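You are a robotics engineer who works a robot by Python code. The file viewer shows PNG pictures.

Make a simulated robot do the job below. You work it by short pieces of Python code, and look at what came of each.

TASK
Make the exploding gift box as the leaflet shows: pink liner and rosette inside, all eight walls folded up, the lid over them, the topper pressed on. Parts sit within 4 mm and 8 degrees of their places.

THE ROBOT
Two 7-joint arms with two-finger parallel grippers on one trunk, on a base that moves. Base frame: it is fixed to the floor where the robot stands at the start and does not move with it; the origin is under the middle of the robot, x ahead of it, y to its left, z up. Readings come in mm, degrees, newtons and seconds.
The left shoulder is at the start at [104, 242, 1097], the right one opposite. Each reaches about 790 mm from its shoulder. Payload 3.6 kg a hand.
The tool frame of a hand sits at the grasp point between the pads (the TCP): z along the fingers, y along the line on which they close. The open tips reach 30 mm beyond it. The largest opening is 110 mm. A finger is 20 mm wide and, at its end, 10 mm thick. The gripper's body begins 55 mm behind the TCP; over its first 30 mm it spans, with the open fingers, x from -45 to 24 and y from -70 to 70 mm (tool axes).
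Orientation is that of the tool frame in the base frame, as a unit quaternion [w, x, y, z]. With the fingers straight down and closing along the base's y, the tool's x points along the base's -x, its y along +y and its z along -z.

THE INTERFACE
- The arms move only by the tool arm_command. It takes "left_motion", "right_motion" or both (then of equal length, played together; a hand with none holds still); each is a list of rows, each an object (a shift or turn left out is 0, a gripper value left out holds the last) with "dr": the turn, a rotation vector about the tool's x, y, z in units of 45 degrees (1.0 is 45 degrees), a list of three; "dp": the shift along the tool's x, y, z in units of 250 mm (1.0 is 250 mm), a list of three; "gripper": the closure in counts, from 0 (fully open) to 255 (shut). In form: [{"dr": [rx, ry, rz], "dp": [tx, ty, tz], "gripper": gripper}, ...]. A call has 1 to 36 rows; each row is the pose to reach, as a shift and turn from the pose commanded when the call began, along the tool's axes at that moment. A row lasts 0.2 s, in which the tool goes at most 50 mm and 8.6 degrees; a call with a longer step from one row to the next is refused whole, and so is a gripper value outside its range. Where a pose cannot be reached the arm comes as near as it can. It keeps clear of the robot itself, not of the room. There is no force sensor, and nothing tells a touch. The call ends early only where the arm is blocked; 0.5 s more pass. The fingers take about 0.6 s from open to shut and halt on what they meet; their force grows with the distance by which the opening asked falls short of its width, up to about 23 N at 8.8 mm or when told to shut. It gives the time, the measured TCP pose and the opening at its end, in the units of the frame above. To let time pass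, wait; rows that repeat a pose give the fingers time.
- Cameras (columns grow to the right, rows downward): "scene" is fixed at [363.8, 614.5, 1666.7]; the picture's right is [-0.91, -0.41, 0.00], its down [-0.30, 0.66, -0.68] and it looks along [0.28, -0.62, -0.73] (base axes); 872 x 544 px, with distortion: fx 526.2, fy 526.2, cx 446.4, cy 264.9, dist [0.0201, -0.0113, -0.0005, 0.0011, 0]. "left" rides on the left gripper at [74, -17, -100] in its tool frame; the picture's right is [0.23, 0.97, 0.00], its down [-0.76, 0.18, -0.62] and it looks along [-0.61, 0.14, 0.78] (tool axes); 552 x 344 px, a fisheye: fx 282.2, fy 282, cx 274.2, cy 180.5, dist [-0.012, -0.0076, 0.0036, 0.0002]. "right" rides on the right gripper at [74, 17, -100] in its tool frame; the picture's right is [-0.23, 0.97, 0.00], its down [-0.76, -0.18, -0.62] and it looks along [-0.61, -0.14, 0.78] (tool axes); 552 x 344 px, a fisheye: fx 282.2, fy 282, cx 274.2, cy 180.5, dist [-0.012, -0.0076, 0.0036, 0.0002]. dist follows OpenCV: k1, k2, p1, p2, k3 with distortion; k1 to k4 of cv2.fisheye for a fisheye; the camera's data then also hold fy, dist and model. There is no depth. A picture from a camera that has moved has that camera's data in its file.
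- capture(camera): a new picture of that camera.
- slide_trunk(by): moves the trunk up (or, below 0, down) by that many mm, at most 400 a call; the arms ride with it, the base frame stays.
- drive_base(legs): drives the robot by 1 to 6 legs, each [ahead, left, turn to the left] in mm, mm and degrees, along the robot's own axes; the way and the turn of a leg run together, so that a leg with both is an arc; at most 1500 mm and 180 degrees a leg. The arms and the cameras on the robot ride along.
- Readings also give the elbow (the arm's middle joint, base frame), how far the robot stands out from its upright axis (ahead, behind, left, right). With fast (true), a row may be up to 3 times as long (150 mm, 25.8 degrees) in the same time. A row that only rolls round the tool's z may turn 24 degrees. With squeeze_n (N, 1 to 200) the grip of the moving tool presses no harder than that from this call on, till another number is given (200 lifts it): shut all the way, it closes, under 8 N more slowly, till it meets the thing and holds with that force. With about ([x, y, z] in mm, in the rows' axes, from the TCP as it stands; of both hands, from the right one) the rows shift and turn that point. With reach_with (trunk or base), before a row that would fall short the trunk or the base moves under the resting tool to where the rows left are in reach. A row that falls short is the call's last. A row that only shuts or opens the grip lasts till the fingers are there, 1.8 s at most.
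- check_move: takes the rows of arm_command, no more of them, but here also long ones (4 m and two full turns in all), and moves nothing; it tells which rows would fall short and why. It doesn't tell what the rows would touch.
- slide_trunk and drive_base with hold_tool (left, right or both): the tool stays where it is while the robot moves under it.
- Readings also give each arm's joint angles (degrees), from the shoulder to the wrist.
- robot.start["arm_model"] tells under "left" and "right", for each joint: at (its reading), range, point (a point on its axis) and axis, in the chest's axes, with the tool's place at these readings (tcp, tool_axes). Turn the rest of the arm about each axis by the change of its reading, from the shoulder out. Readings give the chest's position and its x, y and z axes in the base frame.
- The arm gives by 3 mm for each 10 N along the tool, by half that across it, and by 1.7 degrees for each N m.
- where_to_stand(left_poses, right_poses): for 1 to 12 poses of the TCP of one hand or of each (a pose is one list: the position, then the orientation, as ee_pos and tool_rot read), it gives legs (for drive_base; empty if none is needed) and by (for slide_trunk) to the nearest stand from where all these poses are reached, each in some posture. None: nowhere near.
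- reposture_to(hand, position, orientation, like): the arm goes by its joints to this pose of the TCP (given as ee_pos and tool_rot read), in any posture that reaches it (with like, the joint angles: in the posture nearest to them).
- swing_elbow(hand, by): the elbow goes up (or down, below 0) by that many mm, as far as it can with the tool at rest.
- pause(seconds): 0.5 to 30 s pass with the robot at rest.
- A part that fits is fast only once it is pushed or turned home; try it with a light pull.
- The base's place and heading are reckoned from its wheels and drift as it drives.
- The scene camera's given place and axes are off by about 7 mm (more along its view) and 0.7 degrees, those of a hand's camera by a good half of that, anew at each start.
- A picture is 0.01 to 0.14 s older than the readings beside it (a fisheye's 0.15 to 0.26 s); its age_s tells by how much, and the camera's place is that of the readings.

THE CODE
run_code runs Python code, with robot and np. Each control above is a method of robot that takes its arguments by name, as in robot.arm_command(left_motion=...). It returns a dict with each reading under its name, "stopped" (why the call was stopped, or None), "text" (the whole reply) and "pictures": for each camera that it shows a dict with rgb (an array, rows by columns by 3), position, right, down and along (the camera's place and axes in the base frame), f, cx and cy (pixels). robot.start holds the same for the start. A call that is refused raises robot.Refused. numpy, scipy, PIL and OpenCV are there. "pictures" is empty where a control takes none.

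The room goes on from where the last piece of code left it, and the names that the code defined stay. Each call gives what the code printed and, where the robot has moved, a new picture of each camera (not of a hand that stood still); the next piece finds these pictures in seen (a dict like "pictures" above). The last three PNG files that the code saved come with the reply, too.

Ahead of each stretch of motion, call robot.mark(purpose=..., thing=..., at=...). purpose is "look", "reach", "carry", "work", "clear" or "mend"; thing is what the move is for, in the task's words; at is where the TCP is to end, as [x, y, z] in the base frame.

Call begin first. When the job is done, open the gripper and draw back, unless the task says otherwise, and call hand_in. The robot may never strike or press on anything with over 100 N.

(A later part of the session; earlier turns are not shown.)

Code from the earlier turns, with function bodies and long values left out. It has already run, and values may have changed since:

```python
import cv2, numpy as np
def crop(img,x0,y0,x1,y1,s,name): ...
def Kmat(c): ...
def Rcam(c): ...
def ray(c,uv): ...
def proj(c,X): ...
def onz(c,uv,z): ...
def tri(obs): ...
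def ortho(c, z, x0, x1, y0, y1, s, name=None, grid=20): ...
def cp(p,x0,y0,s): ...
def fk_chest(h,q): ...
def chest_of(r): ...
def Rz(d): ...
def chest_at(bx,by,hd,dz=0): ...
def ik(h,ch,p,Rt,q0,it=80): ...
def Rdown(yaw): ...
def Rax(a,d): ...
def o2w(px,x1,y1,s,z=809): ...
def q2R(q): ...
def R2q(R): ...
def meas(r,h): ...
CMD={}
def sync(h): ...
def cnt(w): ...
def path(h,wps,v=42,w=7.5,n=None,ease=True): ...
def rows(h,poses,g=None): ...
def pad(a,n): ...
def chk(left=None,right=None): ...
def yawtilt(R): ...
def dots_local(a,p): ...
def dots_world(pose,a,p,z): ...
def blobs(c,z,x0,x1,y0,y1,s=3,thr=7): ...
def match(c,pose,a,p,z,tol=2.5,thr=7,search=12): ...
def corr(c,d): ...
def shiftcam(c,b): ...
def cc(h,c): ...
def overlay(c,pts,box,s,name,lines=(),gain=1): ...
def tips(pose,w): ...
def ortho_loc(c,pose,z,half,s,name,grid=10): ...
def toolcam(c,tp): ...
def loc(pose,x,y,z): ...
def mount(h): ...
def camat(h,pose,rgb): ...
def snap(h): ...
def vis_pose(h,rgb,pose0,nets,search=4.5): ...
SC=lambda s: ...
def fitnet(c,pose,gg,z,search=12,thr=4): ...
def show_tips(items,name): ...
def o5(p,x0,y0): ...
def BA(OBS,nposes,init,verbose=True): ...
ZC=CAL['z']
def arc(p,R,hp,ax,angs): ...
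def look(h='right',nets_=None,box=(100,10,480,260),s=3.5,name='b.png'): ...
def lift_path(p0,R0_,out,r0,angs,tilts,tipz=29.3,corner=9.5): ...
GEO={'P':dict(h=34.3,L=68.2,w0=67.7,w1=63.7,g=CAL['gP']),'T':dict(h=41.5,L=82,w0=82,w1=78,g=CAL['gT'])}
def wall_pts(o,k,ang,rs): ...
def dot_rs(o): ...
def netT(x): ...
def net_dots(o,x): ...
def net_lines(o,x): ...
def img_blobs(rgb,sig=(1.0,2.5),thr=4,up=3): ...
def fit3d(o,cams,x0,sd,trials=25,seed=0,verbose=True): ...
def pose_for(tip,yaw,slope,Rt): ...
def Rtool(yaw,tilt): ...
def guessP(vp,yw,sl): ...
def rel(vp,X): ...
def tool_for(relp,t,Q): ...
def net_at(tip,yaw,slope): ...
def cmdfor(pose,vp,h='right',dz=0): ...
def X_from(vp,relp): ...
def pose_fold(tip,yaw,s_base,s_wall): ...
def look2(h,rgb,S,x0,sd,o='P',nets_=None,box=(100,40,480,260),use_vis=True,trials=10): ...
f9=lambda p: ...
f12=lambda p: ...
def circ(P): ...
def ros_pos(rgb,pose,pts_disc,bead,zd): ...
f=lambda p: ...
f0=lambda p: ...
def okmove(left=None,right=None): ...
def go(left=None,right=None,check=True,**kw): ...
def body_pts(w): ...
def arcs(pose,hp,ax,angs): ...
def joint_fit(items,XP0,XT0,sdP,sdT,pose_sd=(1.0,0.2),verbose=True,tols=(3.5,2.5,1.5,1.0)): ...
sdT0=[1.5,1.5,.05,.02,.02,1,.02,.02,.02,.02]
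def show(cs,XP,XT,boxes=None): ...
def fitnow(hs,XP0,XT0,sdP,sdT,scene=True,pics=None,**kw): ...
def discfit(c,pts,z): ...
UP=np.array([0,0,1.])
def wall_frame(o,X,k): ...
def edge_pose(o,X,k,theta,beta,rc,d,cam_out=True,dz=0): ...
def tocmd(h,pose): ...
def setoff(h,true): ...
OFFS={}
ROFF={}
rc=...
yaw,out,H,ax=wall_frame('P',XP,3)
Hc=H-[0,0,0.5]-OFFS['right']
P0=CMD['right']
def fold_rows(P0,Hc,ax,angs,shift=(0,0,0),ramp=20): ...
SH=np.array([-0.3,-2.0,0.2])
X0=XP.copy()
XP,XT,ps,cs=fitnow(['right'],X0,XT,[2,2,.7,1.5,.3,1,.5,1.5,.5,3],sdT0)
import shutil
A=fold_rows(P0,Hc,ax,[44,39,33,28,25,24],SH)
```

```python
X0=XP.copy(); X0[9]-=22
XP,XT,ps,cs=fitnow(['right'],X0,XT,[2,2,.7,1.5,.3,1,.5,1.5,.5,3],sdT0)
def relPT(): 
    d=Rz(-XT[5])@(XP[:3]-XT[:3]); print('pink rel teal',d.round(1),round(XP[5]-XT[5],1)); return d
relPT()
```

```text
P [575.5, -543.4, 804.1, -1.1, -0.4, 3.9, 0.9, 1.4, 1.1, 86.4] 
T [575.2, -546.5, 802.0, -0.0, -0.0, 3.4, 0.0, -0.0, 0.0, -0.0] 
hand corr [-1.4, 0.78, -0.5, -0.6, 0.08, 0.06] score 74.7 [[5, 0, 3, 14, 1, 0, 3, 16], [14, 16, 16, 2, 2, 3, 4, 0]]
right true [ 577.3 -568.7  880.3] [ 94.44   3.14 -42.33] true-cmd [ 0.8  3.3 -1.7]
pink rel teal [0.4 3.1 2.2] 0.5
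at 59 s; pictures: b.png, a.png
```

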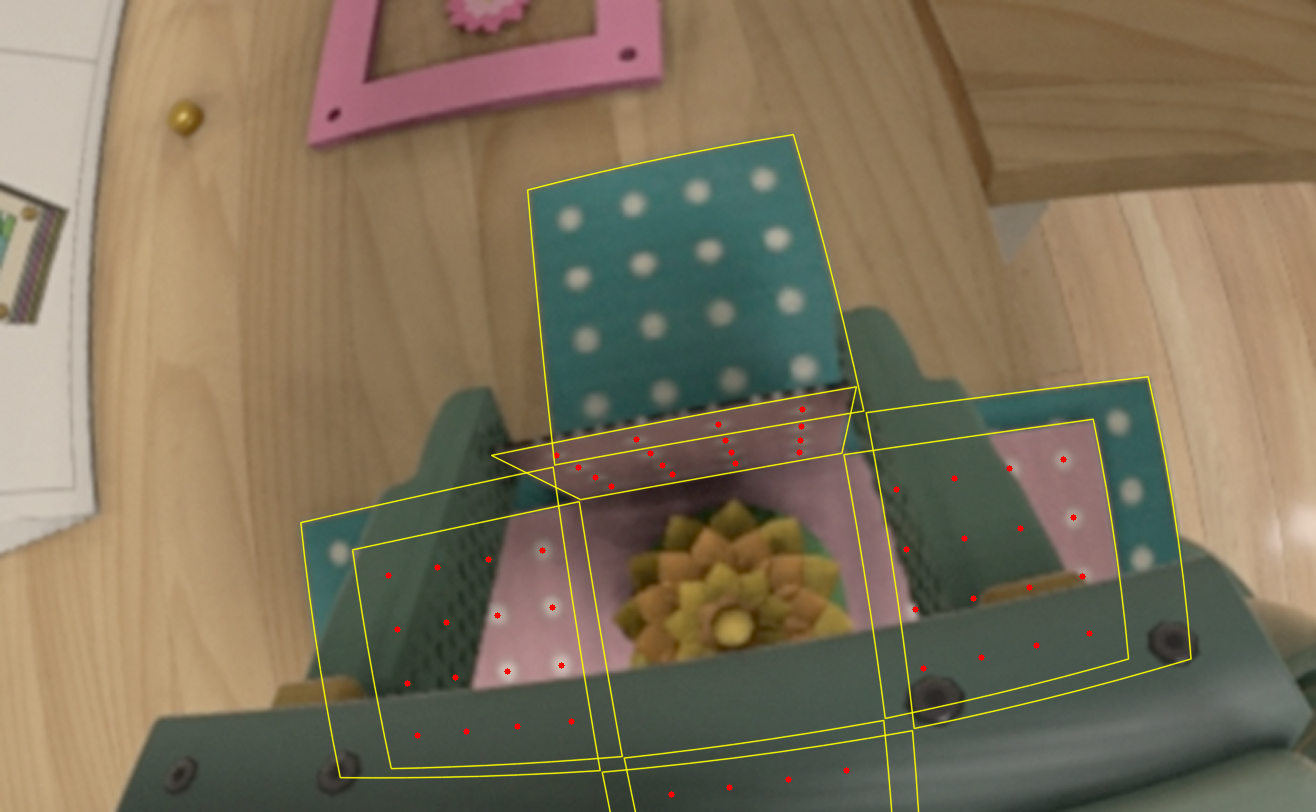

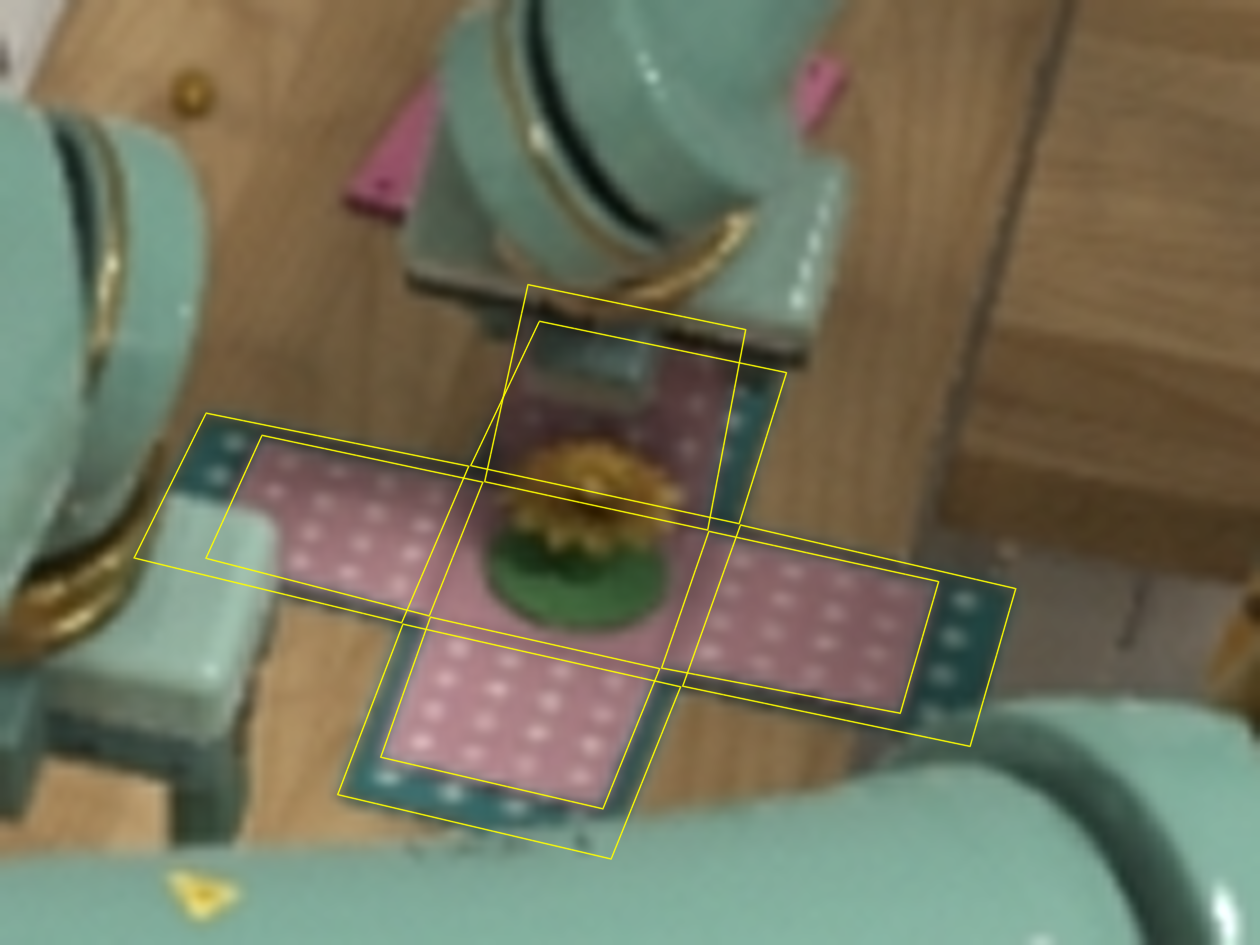

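```python
p,Rr=CMD['right']; d=-Rz(XT[5])@np.array([0.2,3.3,0])
r=go(right=[(p+[0,0,2],Rr),(p+d+[0,0,2],Rr),(p+d+[0,0,-0.6],Rr),(p+d+[0,0,-0.6],Rr)],check=False)
robot.mark(purpose='clear',thing='pink liner wall',at=[float(x) for x in CMD['right'][0]])
r=go(right=[CMD['right']]*3,gr=[cnt(64),cnt(68),cnt(74)],check=False)
```

```text
right t 60.0 pos [ 578.3 -574.1  880. ] err [ 1.8  1.2 -1.4] rot err [-0.1 -0.2 -0. ] w 63.5 q [111.9, 13.2, -114.3, 108.9, 127.7, -134.5, 32.0] elb [471.9, -693.3, 1133.4]
right t 61.2 pos [ 578.6 -573.9  879.5] err [ 2.1  1.4 -1.9] rot err [ 0.  -0.1  0. ] w 74.7 q [111.9, 13.1, -114.3, 108.7, 127.7, -134.5, 31.9] elb [471.9, -693.3, 1133.4]
at 61 s; pictures: scene, right
```

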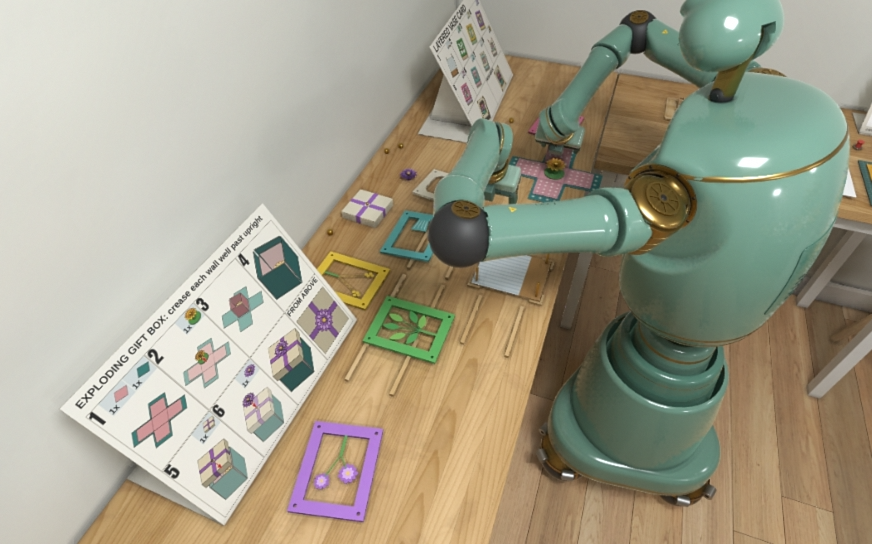

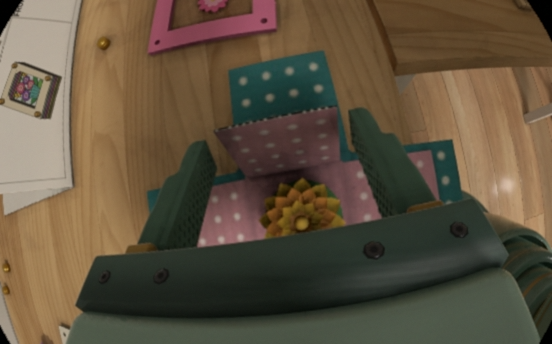

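```python
X0=XP.copy(); X0[9]=76; X0[3]=0; X0[2]=803.5; X0[6:9]=0; X0[1]-=2
XP,XT,ps,cs=fitnow(['right'],X0,XT,[2,2,.3,.5,.3,1,.5,1.,.5,8],sdT0); relPT()
```

```text
P [575.8, -547.0, 803.6, 0.0, -0.4, 3.8, 0.5, 0.8, 0.6, 73.0] 
T [575.4, -546.5, 802.0, -0.0, -0.0, 3.5, 0.0, -0.0, 0.0, -0.0] 
hand corr [-0.07, -0.03, -1.43, -0.05, 0.0, 0.08] score 74.2 [[7, 0, 4, 16, 0, 0, 2, 8], [14, 16, 16, 4, 2, 3, 4, 0]]
right true [ 577.8 -573.1  879.1] [ 94.5    3.16 -41.68] true-cmd [ 1.3  2.2 -2.3]
pink rel teal [ 0.4 -0.5  1.6] 0.3
at 61 s; pictures: b.png, a.png
```

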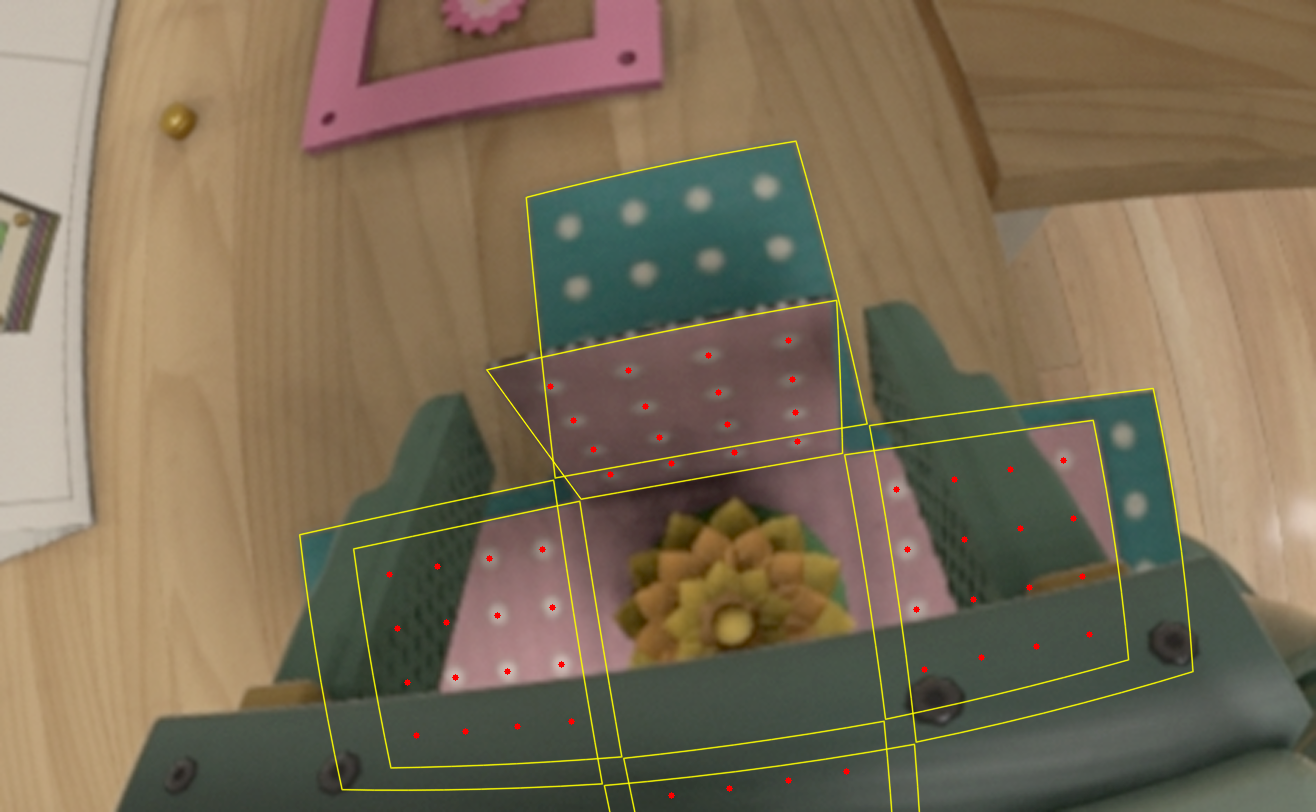

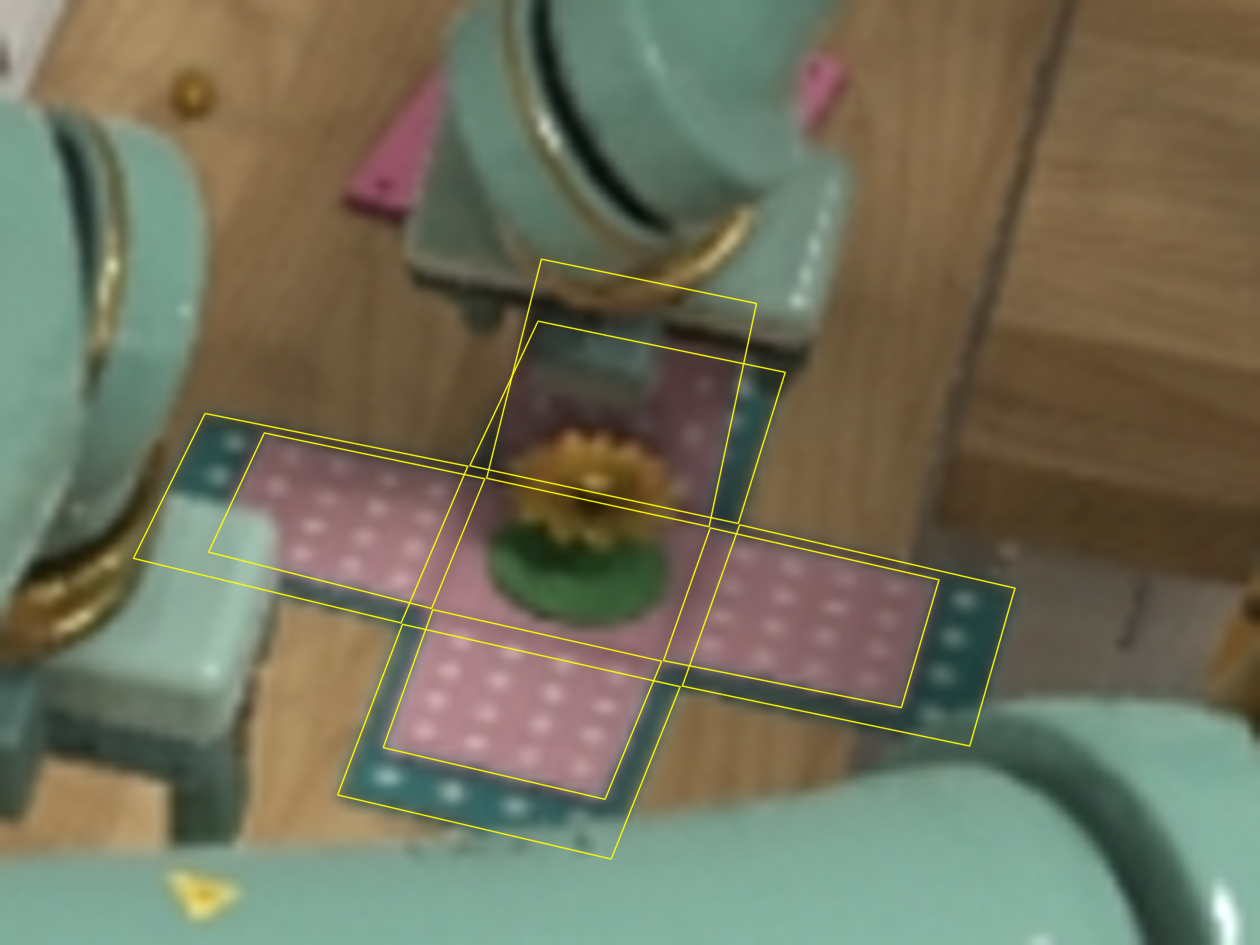

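```python
setoff('right',ps[0]); OFFS['left']=np.array([0.5,0.,1.3]); ROFF['left']=np.zeros(3)
import re
def test_wall(h,o,k,cam_out,beta,thmax,X,via=None):
    rc=GEO[o]['L']-19
    P=[]
    g0=edge_pose(o,X,k,0,0,rc,1.5,cam_out)
    p0,R0_=CMD[h]
    # go up, then turn by the way that keeps the last joint in range
    P.append((p0+[0,0,60],R0_))
    y0=yawtilt(R0_)[0]; y1=yawtilt(g0[1])[0]
    res=[]
    for y in (y1-360,y1,y1+360):
        if not(-100<y<290): continue
        Q=list(P)+[(p0+[0,0,80]+(g0[0]+[0,0,130]-p0-[0,0,80])*f,Rdown(y0+(y-y0)*f)) for f in(0,.25,.5,.75,1)]
        n0=len(Q); lab=['app']*n0
        for b in list(np.arange(0,beta,15))+[beta]:
            Q.append(edge_pose(o,X,k,0,b,rc,1.5,cam_out,dz=b/3)); lab.append(f'out{b}')
        for th in list(np.arange(20,thmax,12))+[thmax]:
            Q.append(edge_pose(o,X,k,th,beta,rc,1.5,cam_out)); lab.append(f'th{th}')
        t=robot.check_move(**{h+'_motion':rows(h,[tocmd(h,q) for q in Q])})['text']
        m=re.search(r'row ([\d, ]+) \(',t)
        res.append((round(y),'OK' if t.startswith('every') else ([lab[int(i)-1] for i in m.group(1).split(',')] if m else '',t[t.find('('):][:90])))
    return res
for k,nm in((1,'left'),(2,'near'),(0,'far')):
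    for h in('left','right'):
        for co,b in((True,42),(False,55)):
            print(nm,h,'cam out' if co else 'cam in',test_wall(h,'P',k,co,b,100,XP))
```

```text
off right [ 1.3  2.2 -2.3] [ 0.   -0.11  0.08]
left left cam out [(-86, (['app', 'app', 'out0', 'out15', 'out30', 'out42', 'th20', 'th32', 'th44', 'th56', 'th68', 'th80', 'th92', 'th100'], '(row 5: the arm would meet the other arm; short by 52.0 mm and 38.0 degrees; no clear post')), (274, (['app', 'app', 'out0', 'out15', 'out30', 'out42', 'th20', 'th32', 'th44', 'th56', 'th68', 'th80', 'th92', 'th100'], '(row 5: the arm would meet the other arm; short by 49.0 mm and 37.0 degrees; no clear post'))]
left left cam in [(94, (['app', 'app', 'out0', 'out15', 'out30', 'out45', 'out55', 'th20', 'th32', 'th44', 'th56', 'th68', 'th80', 'th92', 'th100'], '(row 5: the arm would meet the other arm; short by 20.0 mm and 0.0 degrees; no clear postu'))]
left right cam out [(-86, 'OK'), (274, 'OK')]
left right cam in [(94, 'OK')]
near left cam out [(4, (['app', 'app', 'app', 'out0', 'out15', 'out30', 'out42', 'th20', 'th32', 'th44', 'th56', 'th68', 'th80', 'th92', 'th100'], '(row 4: the arm would meet the other arm; short by 23.0 mm and 6.0 degrees; another postur'))]
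near left cam in [(184, (['app', 'app', 'app', 'out0', 'out15', 'out30', 'out45', 'out55', 'th20', 'th32', 'th44', 'th56', 'th68', 'th80', 'th92', 'th100'], '(row 4: the arm would meet the other arm; short by 42.0 mm and 11.0 degrees; another postu'))]
near right cam out [(4, (['out30', 'out42', 'th20', 'th92', 'th100'], '(row 9: joint 4 at its end (1 is at the shoulder); short by 6.0 mm and 13.0 degrees; anoth'))]
near right cam in [(184, (['out30', 'out45', 'out55', 'th20', 'th32', 'th100'], '(row 9: joint 4 at its end (1 is at the shoulder); short by 6.0 mm and 13.0 degrees; anoth'))]
far left cam out [(184, (['app', 'app', 'app', 'out0', 'out15', 'out30', 'out42', 'th20', 'th32', 'th44', 'th56', 'th68', 'th80', 'th92', 'th100'], '(row 4: the arm would meet the other arm; short by 3.0 mm and 1.0 degrees; the last pose i'))]
far left cam in [(4, (['app', 'out0', 'out15', 'out30', 'out45', 'out55', 'th20', 'th32', 'th68', 'th80', 'th92', 'th100'], '(row 6: the arm would meet the other arm; short by 71.0 mm and 20.0 degrees; the last pose'))]
far right cam out [(184, (['out42'], '(row 10: the arm is stretched; short by 4.0 mm and 10.0 degrees; another posture of the ar'))]
far right cam in [(4, (['out45', 'out55', 'th20'], '(row 10: the arm is stretched; short by 4.0 mm and 13.0 degrees; another posture of the ar'))]
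at 61 s; pictures: scene
```

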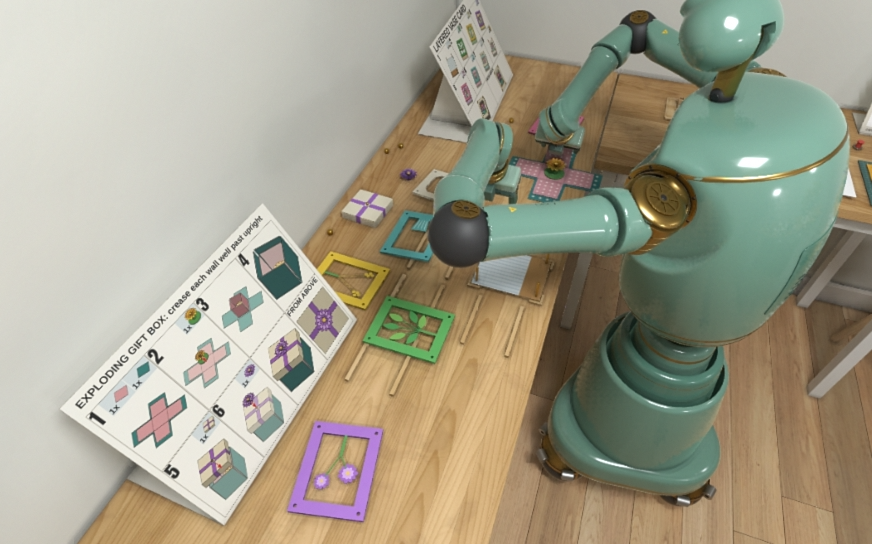

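```python
def boxpts(x,y,z,st=5):
    g=[np.linspace(a,b,max(2,int(abs(b-a)/st)+1)) for a,b in(x,y,z)]
    G=np.array(np.meshgrid(*g,indexing='ij')).reshape(3,-1).T
    on=np.zeros(len(G),bool)
    for i,(a,b) in enumerate((x,y,z)): on|=np.isclose(G[:,i],a)|np.isclose(G[:,i],b)
    return G[on]
def grip_parts(w,h='right'):
    s_=1 if h=='right' else -1; P={}
    P['finger']=np.concatenate([boxpts((-10,10),(s*w/2,s*(w/2+10)),(0,29.5),2.5) for s in(-1,1)]+[boxpts((-10,10),(s*w/2,s*(w/2+17)),(-55,0),3.5) for s in(-1,1)])
    P['body']=np.r_[boxpts((-24,24),(-70,70),(-100,-55)),boxpts((-45,-24),(-22,22),(-95,-55)),boxpts((-40,40),(-40,40),(-200,-100),10)]
    P['cam']=boxpts((58,102),(19*s_-22,19*s_+22),(-132,-88),7)
    return P
def quad_dist(Pw,q,thick=1.5):
    e1=q[3]-q[0]; w0=np.linalg.norm(e1); e1=e1/w0; m0=(q[0]+q[3])/2; e2=(q[1]+q[2])/2-m0; L=np.linalg.norm(e2); e2/=L; n=np.cross(e2,e1); w1=np.linalg.norm(q[2]-q[1])
    D=Pw-m0; a=D@e1; b=D@e2; c=D@n
    da=np.maximum(abs(a)-(w0+(w1-w0)*np.clip(b/L,0,1))/2,0); db=np.maximum(np.maximum(-b,b-L),0); dc=np.maximum(abs(c+thick/2)-thick/2,0)
    return np.sqrt(da**2+db**2+dc**2)
def table_edge(P): return (Rz(-4.1)@(P-[478,-545,0]).T)[0]
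def clear(pose,w,XP,XT,skip=(),h='right'):
    res={}
    for nm,Pt in grip_parts(w,h).items():
        W=pose[0]+Pt@pose[1].T
        for o,X in(('P',XP),('T',XT)):
            for k,q in enumerate(net_lines(o,X)):
                if (o,k) in skip or X[6+k]<5: continue
                res[f'{nm}-{o}{k}']=quad_dist(W,q).min()
        res[nm+'-table']=np.hypot(np.maximum(W[:,2]-ZC,0),np.maximum(-table_edge(W),0)).min()
        res[nm+'-ros']=np.hypot(np.maximum(np.hypot(W[:,0]-XP[0],W[:,1]-XP[1])-27,0),np.maximum(W[:,2]-837,0)).min()
    return res
def worst(poses,w,XP,XT,skip=(),h='right',n=4):
    R={}
    for i,p in enumerate(poses):
        for k,v in clear(p,w,XP,XT,skip,h).items():
            if k not in R or v<R[k][0]: R[k]=(round(float(v),1),i)
    return sorted(R.items(),key=lambda x:x[1])[:n]
def withang(X,a): X=X.copy(); X[6:10]=a; X[3:5]=0; return X
for co,b in((False,45),(False,55),(False,62),(True,42)):
    for thm in(97,105):
        print(co,b,thm,worst([edge_pose('P',XP,1,th,b,49.5,1.2,co) for th in list(range(22,thm,10))+[thm]],66,withang(XP,[0,0,0,73]),XT,[('P',1)]))
print('far')
for co,b in((True,35),(True,42),(False,45)):
    for thm in(95,100):
        print(co,b,thm,worst([edge_pose('P',XP,0,th,b,49.5,1.2,co) for th in list(range(18,thm,10))+[thm]],66,withang(XP,[0,65,0,73]),XT,[('P',0)]))
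print('near')
for co,b in((True,42),(False,50),(False,58)):
    for thm in(92,98):
        print(co,b,thm,worst([edge_pose('P',XP,2,th,b,49.5,1.2,co) for th in list(range(22,thm,10))+[thm]],66,withang(XP,[62,65,0,73]),XT,[('P',2)],h='left'))
```

```text
False 45 97 [('finger-table', (11.1, 0)), ('finger-ros', (22.9, 8)), ('body-P3', (25.8, 8)), ('finger-P3', (38.4, 8))]
False 45 105 [('finger-table', (11.1, 0)), ('body-P3', (12.9, 9)), ('finger-ros', (19.1, 9)), ('finger-P3', (23.2, 9))]
False 55 97 [('finger-table', (8.1, 0)), ('finger-ros', (22.9, 8)), ('body-P3', (40.4, 8)), ('cam-P3', (48.8, 8))]
False 55 105 [('finger-table', (8.1, 0)), ('finger-ros', (19.1, 9)), ('body-P3', (26.1, 9)), ('finger-P3', (35.8, 9))]
False 62 97 [('finger-table', (6.2, 0)), ('finger-ros', (22.9, 8)), ('body-table', (48.5, 0)), ('body-P3', (50.5, 8))]
False 62 105 [('finger-table', (6.2, 0)), ('finger-ros', (19.1, 9)), ('body-P3', (35.7, 9)), ('finger-P3', (44.0, 9))]
True 42 97 [('body-P3', (5.7, 8)), ('finger-table', (12.1, 0)), ('finger-ros', (22.9, 8)), ('finger-P3', (34.4, 8))]
True 42 105 [('body-P3', (6.3, 8)), ('finger-table', (12.1, 0)), ('finger-P3', (19.1, 9)), ('finger-ros', (19.2, 9))]
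far
True 35 95 [('finger-P3', (3.6, 8)), ('finger-table', (9.8, 0)), ('finger-P1', (12.6, 8)), ('body-P3', (22.0, 8))]
True 35 100 [('finger-P3', (2.8, 9)), ('finger-table', (9.8, 0)), ('finger-P1', (11.5, 9)), ('finger-ros', (21.3, 9))]
True 42 95 [('finger-P3', (4.4, 8)), ('finger-table', (7.5, 0)), ('finger-P1', (12.7, 8)), ('finger-ros', (23.9, 8))]
True 42 100 [('finger-P3', (3.7, 9)), ('finger-table', (7.5, 0)), ('finger-P1', (12.5, 9)), ('finger-ros', (21.5, 9))]
False 45 95 [('finger-P3', (5.0, 8)), ('finger-table', (6.6, 0)), ('finger-P1', (12.7, 8)), ('finger-ros', (23.9, 8))]
False 45 100 [('finger-P3', (4.1, 9)), ('finger-table', (6.6, 0)), ('finger-P1', (12.5, 9)), ('finger-ros', (21.5, 9))]
near
True 42 92 [('finger-P3', (5.0, 7)), ('finger-table', (12.1, 0)), ('finger-P1', (12.8, 7)), ('body-P0', (20.6, 7))]
True 42 98 [('finger-P3', (4.0, 8)), ('body-P0', (8.4, 8)), ('finger-table', (12.1, 0)), ('finger-P1', (12.6, 8))]
False 50 92 [('finger-P3', (6.1, 7)), ('finger-table', (9.6, 0)), ('finger-P1', (12.8, 7)), ('finger-ros', (25.3, 7))]
False 50 98 [('finger-P3', (5.3, 8)), ('finger-table', (9.6, 0)), ('finger-P1', (12.7, 8)), ('finger-ros', (22.4, 8))]
False 58 92 [('finger-P3', (6.1, 7)), ('finger-table', (7.3, 0)), ('finger-P1', (12.9, 7)), ('finger-ros', (25.3, 7))]
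False 58 98 [('finger-P3', (5.9, 8)), ('finger-table', (7.3, 0)), ('finger-P1', (12.7, 8)), ('finger-ros', (22.4, 8))]
at 61 s; pictures: none, as the robot has not moved
```

```python
def shallow_pose(o,X,k,cam_out,dz=0):
    p,R=edge_pose(o,X,k,0,0,GEO[o]['L']-19,0,cam_out)
    p[2]=830.9+(1.5 if o=='P' else 0)+dz
    return p,R
g=shallow_pose('P',XP,1,False,4); print(g[0])
p0,Q0=CMD['right']
A=path('right',[(p0+[0,22,14],Rtool(XP[5],-30)),tocmd('right',(g[0]+[0,-18,38],Rtool(XP[5],-6))),tocmd('right',g)],v=35,w=7)
print(len(A),worst([(p+OFFS['right'],R) for p,R in A],74,withang(XP,[0,0,0,73]),XT))
robot.mark(purpose='reach',thing='pink liner wall',at=[float(x) for x in g[0]])
r=go(right=A+[A[-1]],gr=cnt(72))
```

```text
[ 569.64823003 -454.16993198  836.4       ]
8 [('finger-table', (4.8, 7)), ('finger-P3', (8.5, 0)), ('finger-ros', (23.4, 2)), ('body-ros', (66.1, 0))]
right t 63.5 pos [ 568.6 -454.1  836.4] err [ 0.2  2.3 -2.3] rot err [ 0.2  0.1 -0.2] w 71.8 q [87.8, 19.0, -87.3, 109.0, 112.7, -112.9, 14.4] elb [449.2, -718.3, 1019.2]
at 63 s; pictures: scene, right
```

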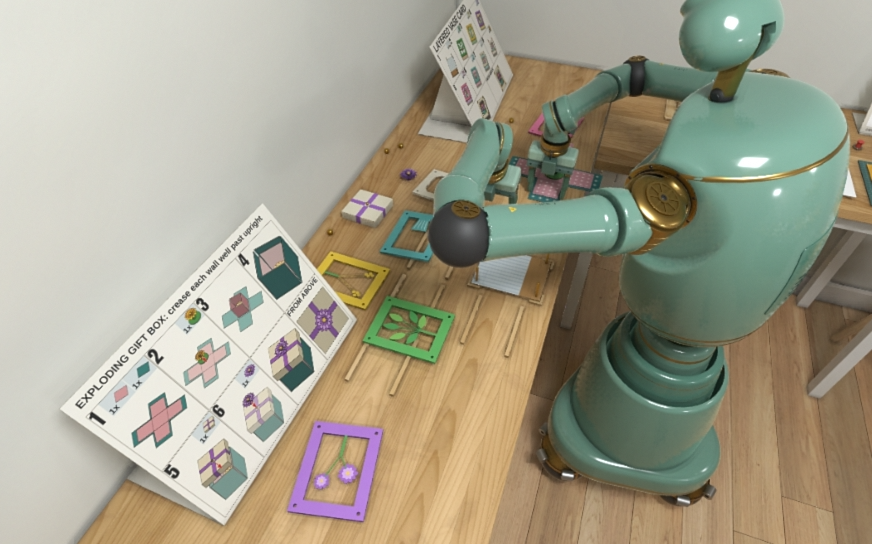

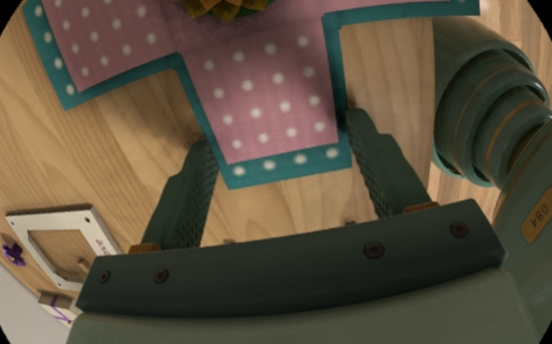

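```python
sdP0=[1,1,.15,.15,.15,.7,.3,.3,.3,.3]
XP,XT,ps,cs=fitnow(['right'],withang(XP,[0,0,0,73]),XT,sdP0[:9]+[2],sdT0); relPT()
print('want',shallow_pose('P',XP,1,False)[0],yawtilt(shallow_pose('P',XP,1,False)[1]))
```

```text
P [575.7, -547.4, 803.6, 0.0, -0.2, 3.7, 0.2, 0.3, 0.0, 75.2] 
T [575.3, -546.4, 802.0, -0.0, -0.0, 3.3, 0.0, -0.0, 0.0, -0.0] 
hand corr [1.39, -1.56, -0.14, -0.02, 0.02, 0.03] score 56.9 [[11, 16, 0, 0, 4, 4, 0, 0], [4, 14, 12, 1, 2, 3, 4, 0]]
right true [ 569.3 -454.9  837.3] [93.6  -0.19  0.14] true-cmd [ 0.9  1.5 -1.4]
pink rel teal [ 0.3 -1.1  1.6] 0.4
want [ 569.63642382 -454.63652431  832.4       ] [93.73  0.    0.  ]
at 63 s; pictures: b.png, a.png
```

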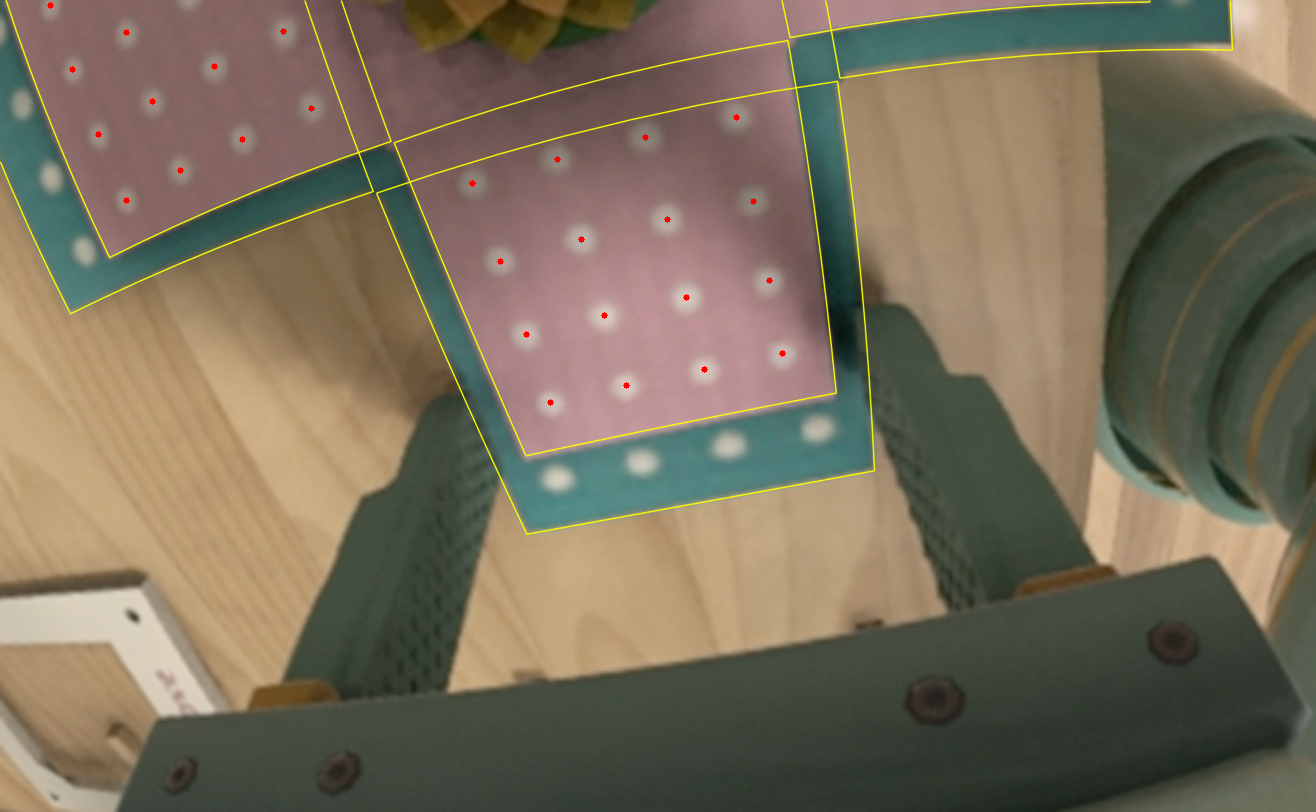

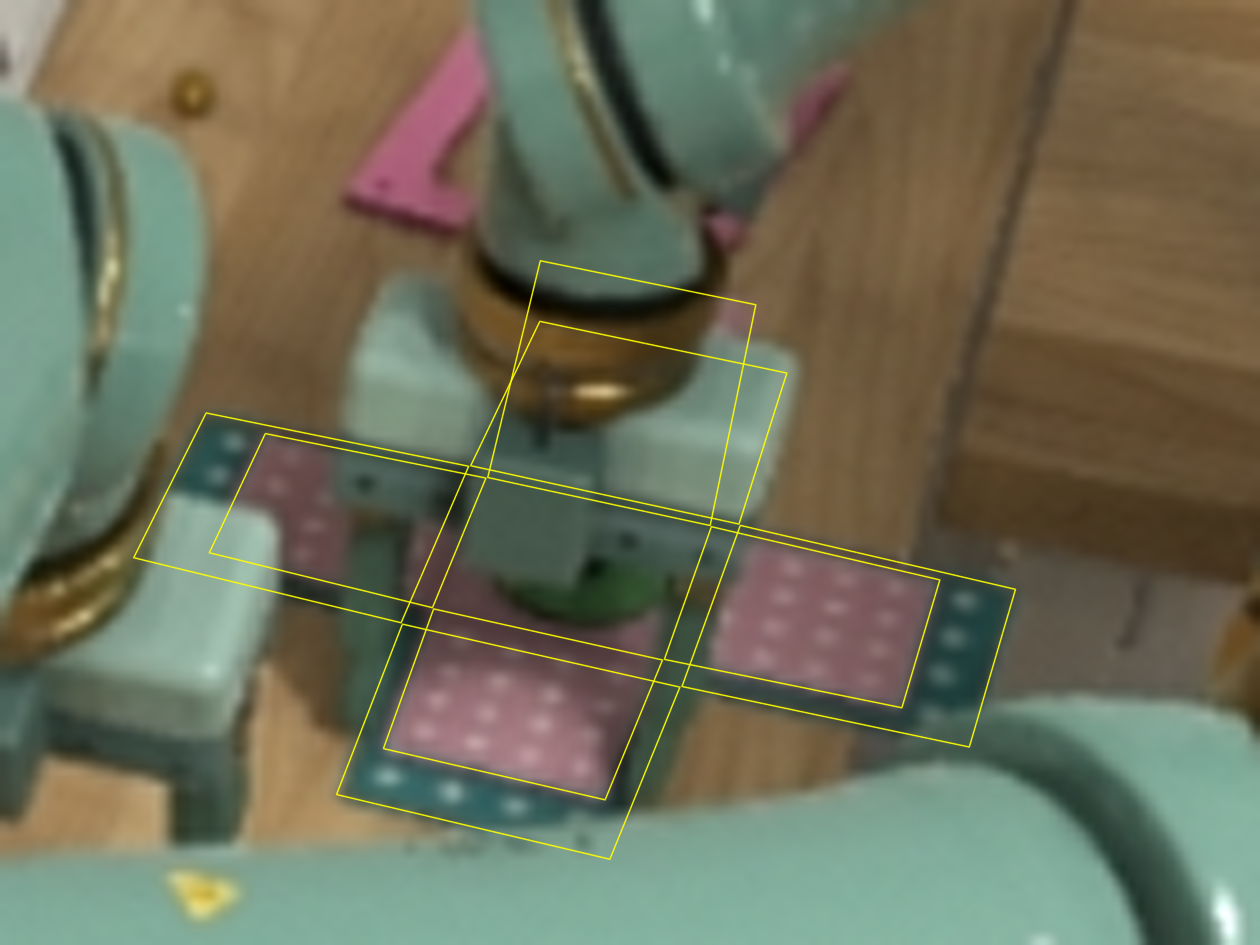

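```python
setoff('right',ps[0])
def pinch(h,o,X,k,cam_out,over=0.9,n=3):
    g=tocmd(h,shallow_pose(o,X,k,cam_out,-over)); w=GEO[o]['w1']
    go(**{h:[(g[0]+[0,0,1.5],g[1]),g]},check=False,quiet=True)
    return go(**{h:[g]*3,'g'+h[0]:cnt(w-12)},squeeze_n=n,check=False)
def tilt_pose(o,X,k,cam_out,lift,tilt,arm):
    """net pivots about its far support at distance arm; tool leans outward by tilt"""
    yaw,out,H,ax=wall_frame(o,X,k); rc=GEO[o]['L']-19
    C=H+out*(rc-(arm-np.sqrt(arm**2-lift**2)))+UP*(lift-1.3)
    R=Rax(ax,tilt)@Rdown(yaw+(180 if cam_out else 0))
    return C-R@np.array([-9.5 if cam_out else 9.5,0,29.3]),R
print(tilt_pose('P',XP,1,False,0,0,118)[0],shallow_pose('P',XP,1,False)[0])
r=pinch('right','P',XP,1,False,n=3)
robot.mark(purpose='work',thing='pink liner wall',at=[573,-545,876])
A=[tocmd('right',tilt_pose('P',XP,1,False,l+0.9,t,118)) for l,t in[(1.5,2),(4,6),(7,10),(8,12),(8,12)]]
r=go(right=A,squeeze_n=2.5)
```

```text
off right [ 0.9  1.5 -1.4] [ 0.14  0.08 -0.13]
[ 569.63642382 -454.63652431  831.47973398] [ 569.63642382 -454.63652431  832.4       ]
right t 65.7 pos [ 571.2 -456.6  831.4] err [ 2.5 -0.4 -1.5] rot err [ 0.1  0.1 -0.3] w 64.1 q [87.2, 18.8, -87.5, 108.4, 111.6, -112.6, 13.9] elb [448.5, -718.3, 1019.1]
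right t 67.0 pos [ 569.5 -450.3  835.8] err [ 1.2  0.3 -3.4] rot err [ 0.3  0.1 -0.4] w 64.0 q [94.1, 11.3, -95.1, 105.9, 116.9, -120.3, 24.5] elb [475.3, -682.0, 1048.9]
at 67 s; pictures: scene, right
```

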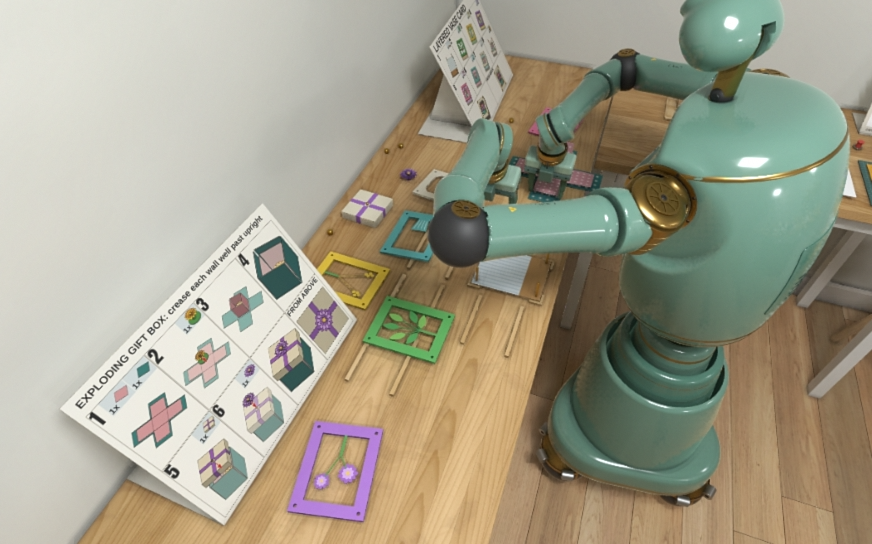

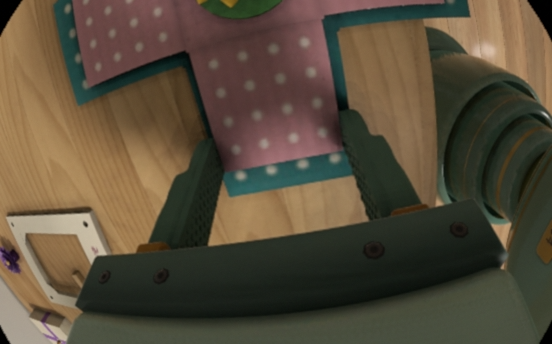

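```python
XPf=XP.copy()
X0=XP.copy(); X0[3]=3; X0[2]+=2
XP,XT,ps,cs=fitnow(['right'],X0,XT,[1,1,3,4,.5,.7,.3,1,.3,2],sdT0); relPT()
```

```text
P [575.5, -547.7, 805.9, 3.5, -0.1, 3.5, 0.3, 0.1, 0.0, 76.6] 
T [575.3, -546.6, 802.0, -0.0, -0.0, 3.3, 0.0, -0.0, 0.0, -0.0] 
hand corr [0.95, 0.21, 0.42, -0.08, 0.01, 0.22] score 49.7 [[10, 16, 0, 0, 4, 4, 0, 0], [2, 7, 11, 1, 1, 3, 3, 0]]
right true [ 569.8 -449.3  837.2] [ 93.64   0.71 -11.92] true-cmd [ 1.4  1.3 -2. ]
pink rel teal [ 0.1 -1.1  3.9] 0.2
at 67 s; pictures: b.png, a.png
```

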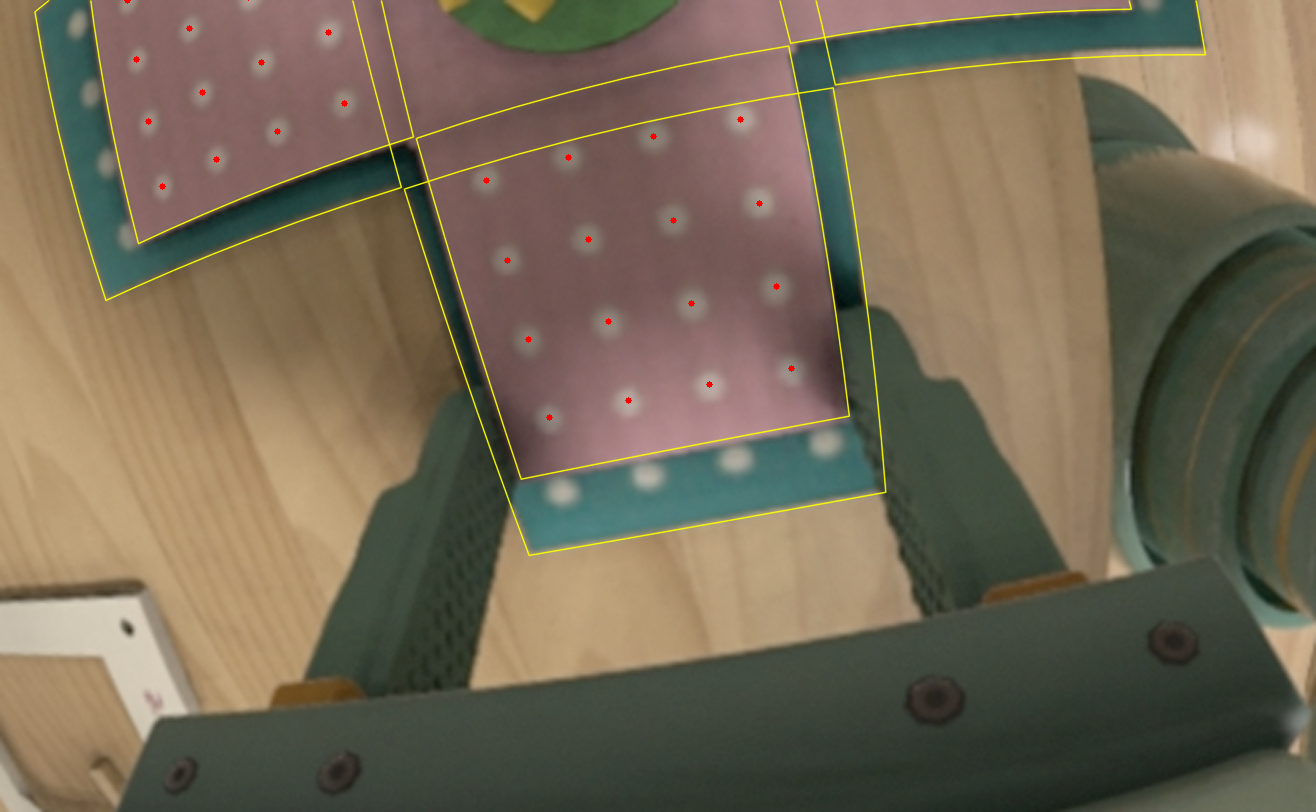

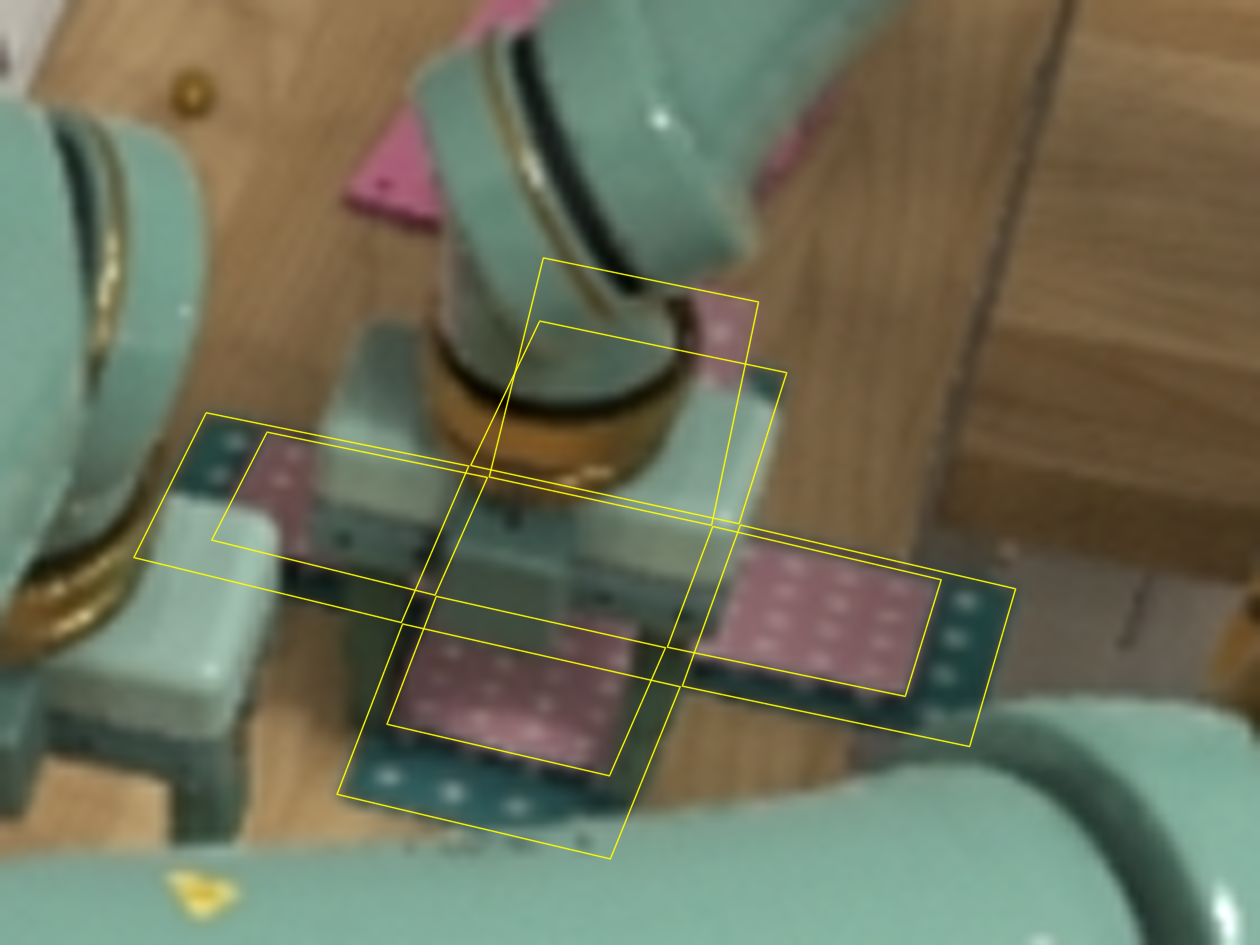

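```python
setoff('right',ps[0])
A=[tocmd('right',tilt_pose('P',XPf,1,False,l+0.9,t,118)) for l,t in[(9.5,17),(12,24),(14.5,31),(16,36),(16.5,38)]]
r=go(right=A)
r=go(right=[CMD['right']]*2,gr=cnt(50),squeeze_n=14,check=False)
```

```text
off right [ 1.4  1.3 -2. ] [ 0.2   0.12 -0.22]
right t 68.3 pos [ 570.4 -440.6  835. ] err [ 3.1  0.7 -3.8] rot err [ 0.3 -0.  -0.2] w 64.1 q [106.0, -8.6, -113.7, 94.8, 131.7, -129.9, 38.1] elb [505.7, -581.0, 1102.0]
right t 68.8 pos [ 569.7 -439.3  836.6] err [ 2.4  2.  -2.2] rot err [ 0.1  0.1 -0.2] w 63.2 q [106.1, -8.7, -113.6, 94.7, 131.8, -130.0, 38.0] elb [507.3, -582.2, 1103.8]
at 69 s; pictures: scene, right
```

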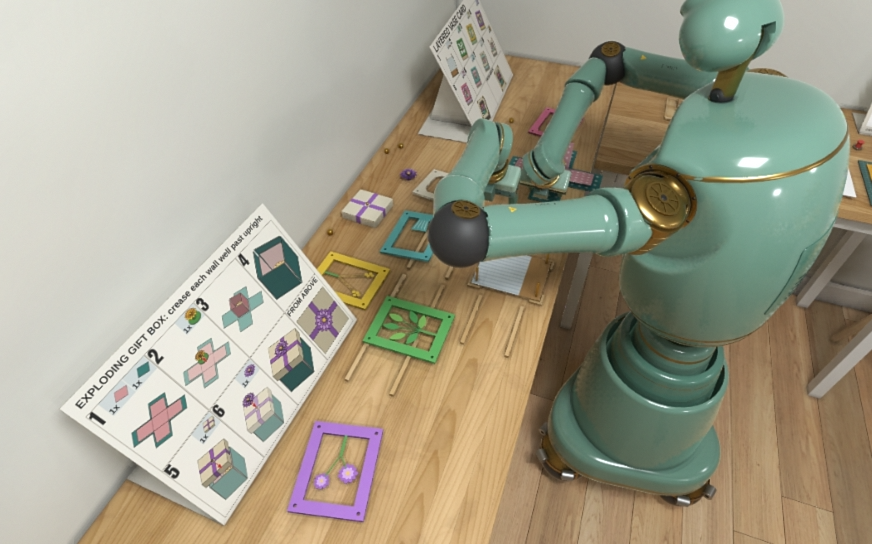

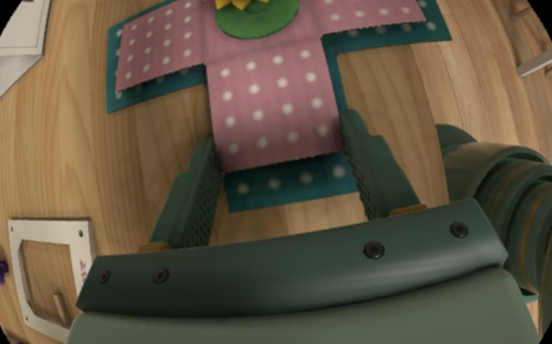

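```python
X0=XP.copy(); X0[3]=8; X0[2]+=2.6
XP,XT,ps,cs=fitnow(['right'],X0,XT,[1,1,2,2,.5,.7,.3,1,.3,2],sdT0); relPT()
```

```text
P [576.1, -548.0, 807.9, 9.1, -0.2, 3.7, 0.5, -0.0, 0.5, 76.3] 
T [574.8, -546.6, 802.0, -0.0, -0.0, 3.1, 0.0, -0.0, 0.0, -0.0] 
hand corr [0.51, -1.58, -0.52, -0.17, -0.1, -0.13] score 53.8 [[16, 16, 4, 0, 1, 4, 3, 0], [1, 1, 7, 4, 2, 1, 5, 0]]
right true [ 569.5 -440.1  837.1] [ 93.64   2.31 -38.15] true-cmd [ 2.2  1.2 -1.7]
pink rel teal [ 1.3 -1.5  5.9] 0.6
at 69 s; pictures: b.png, a.png
```

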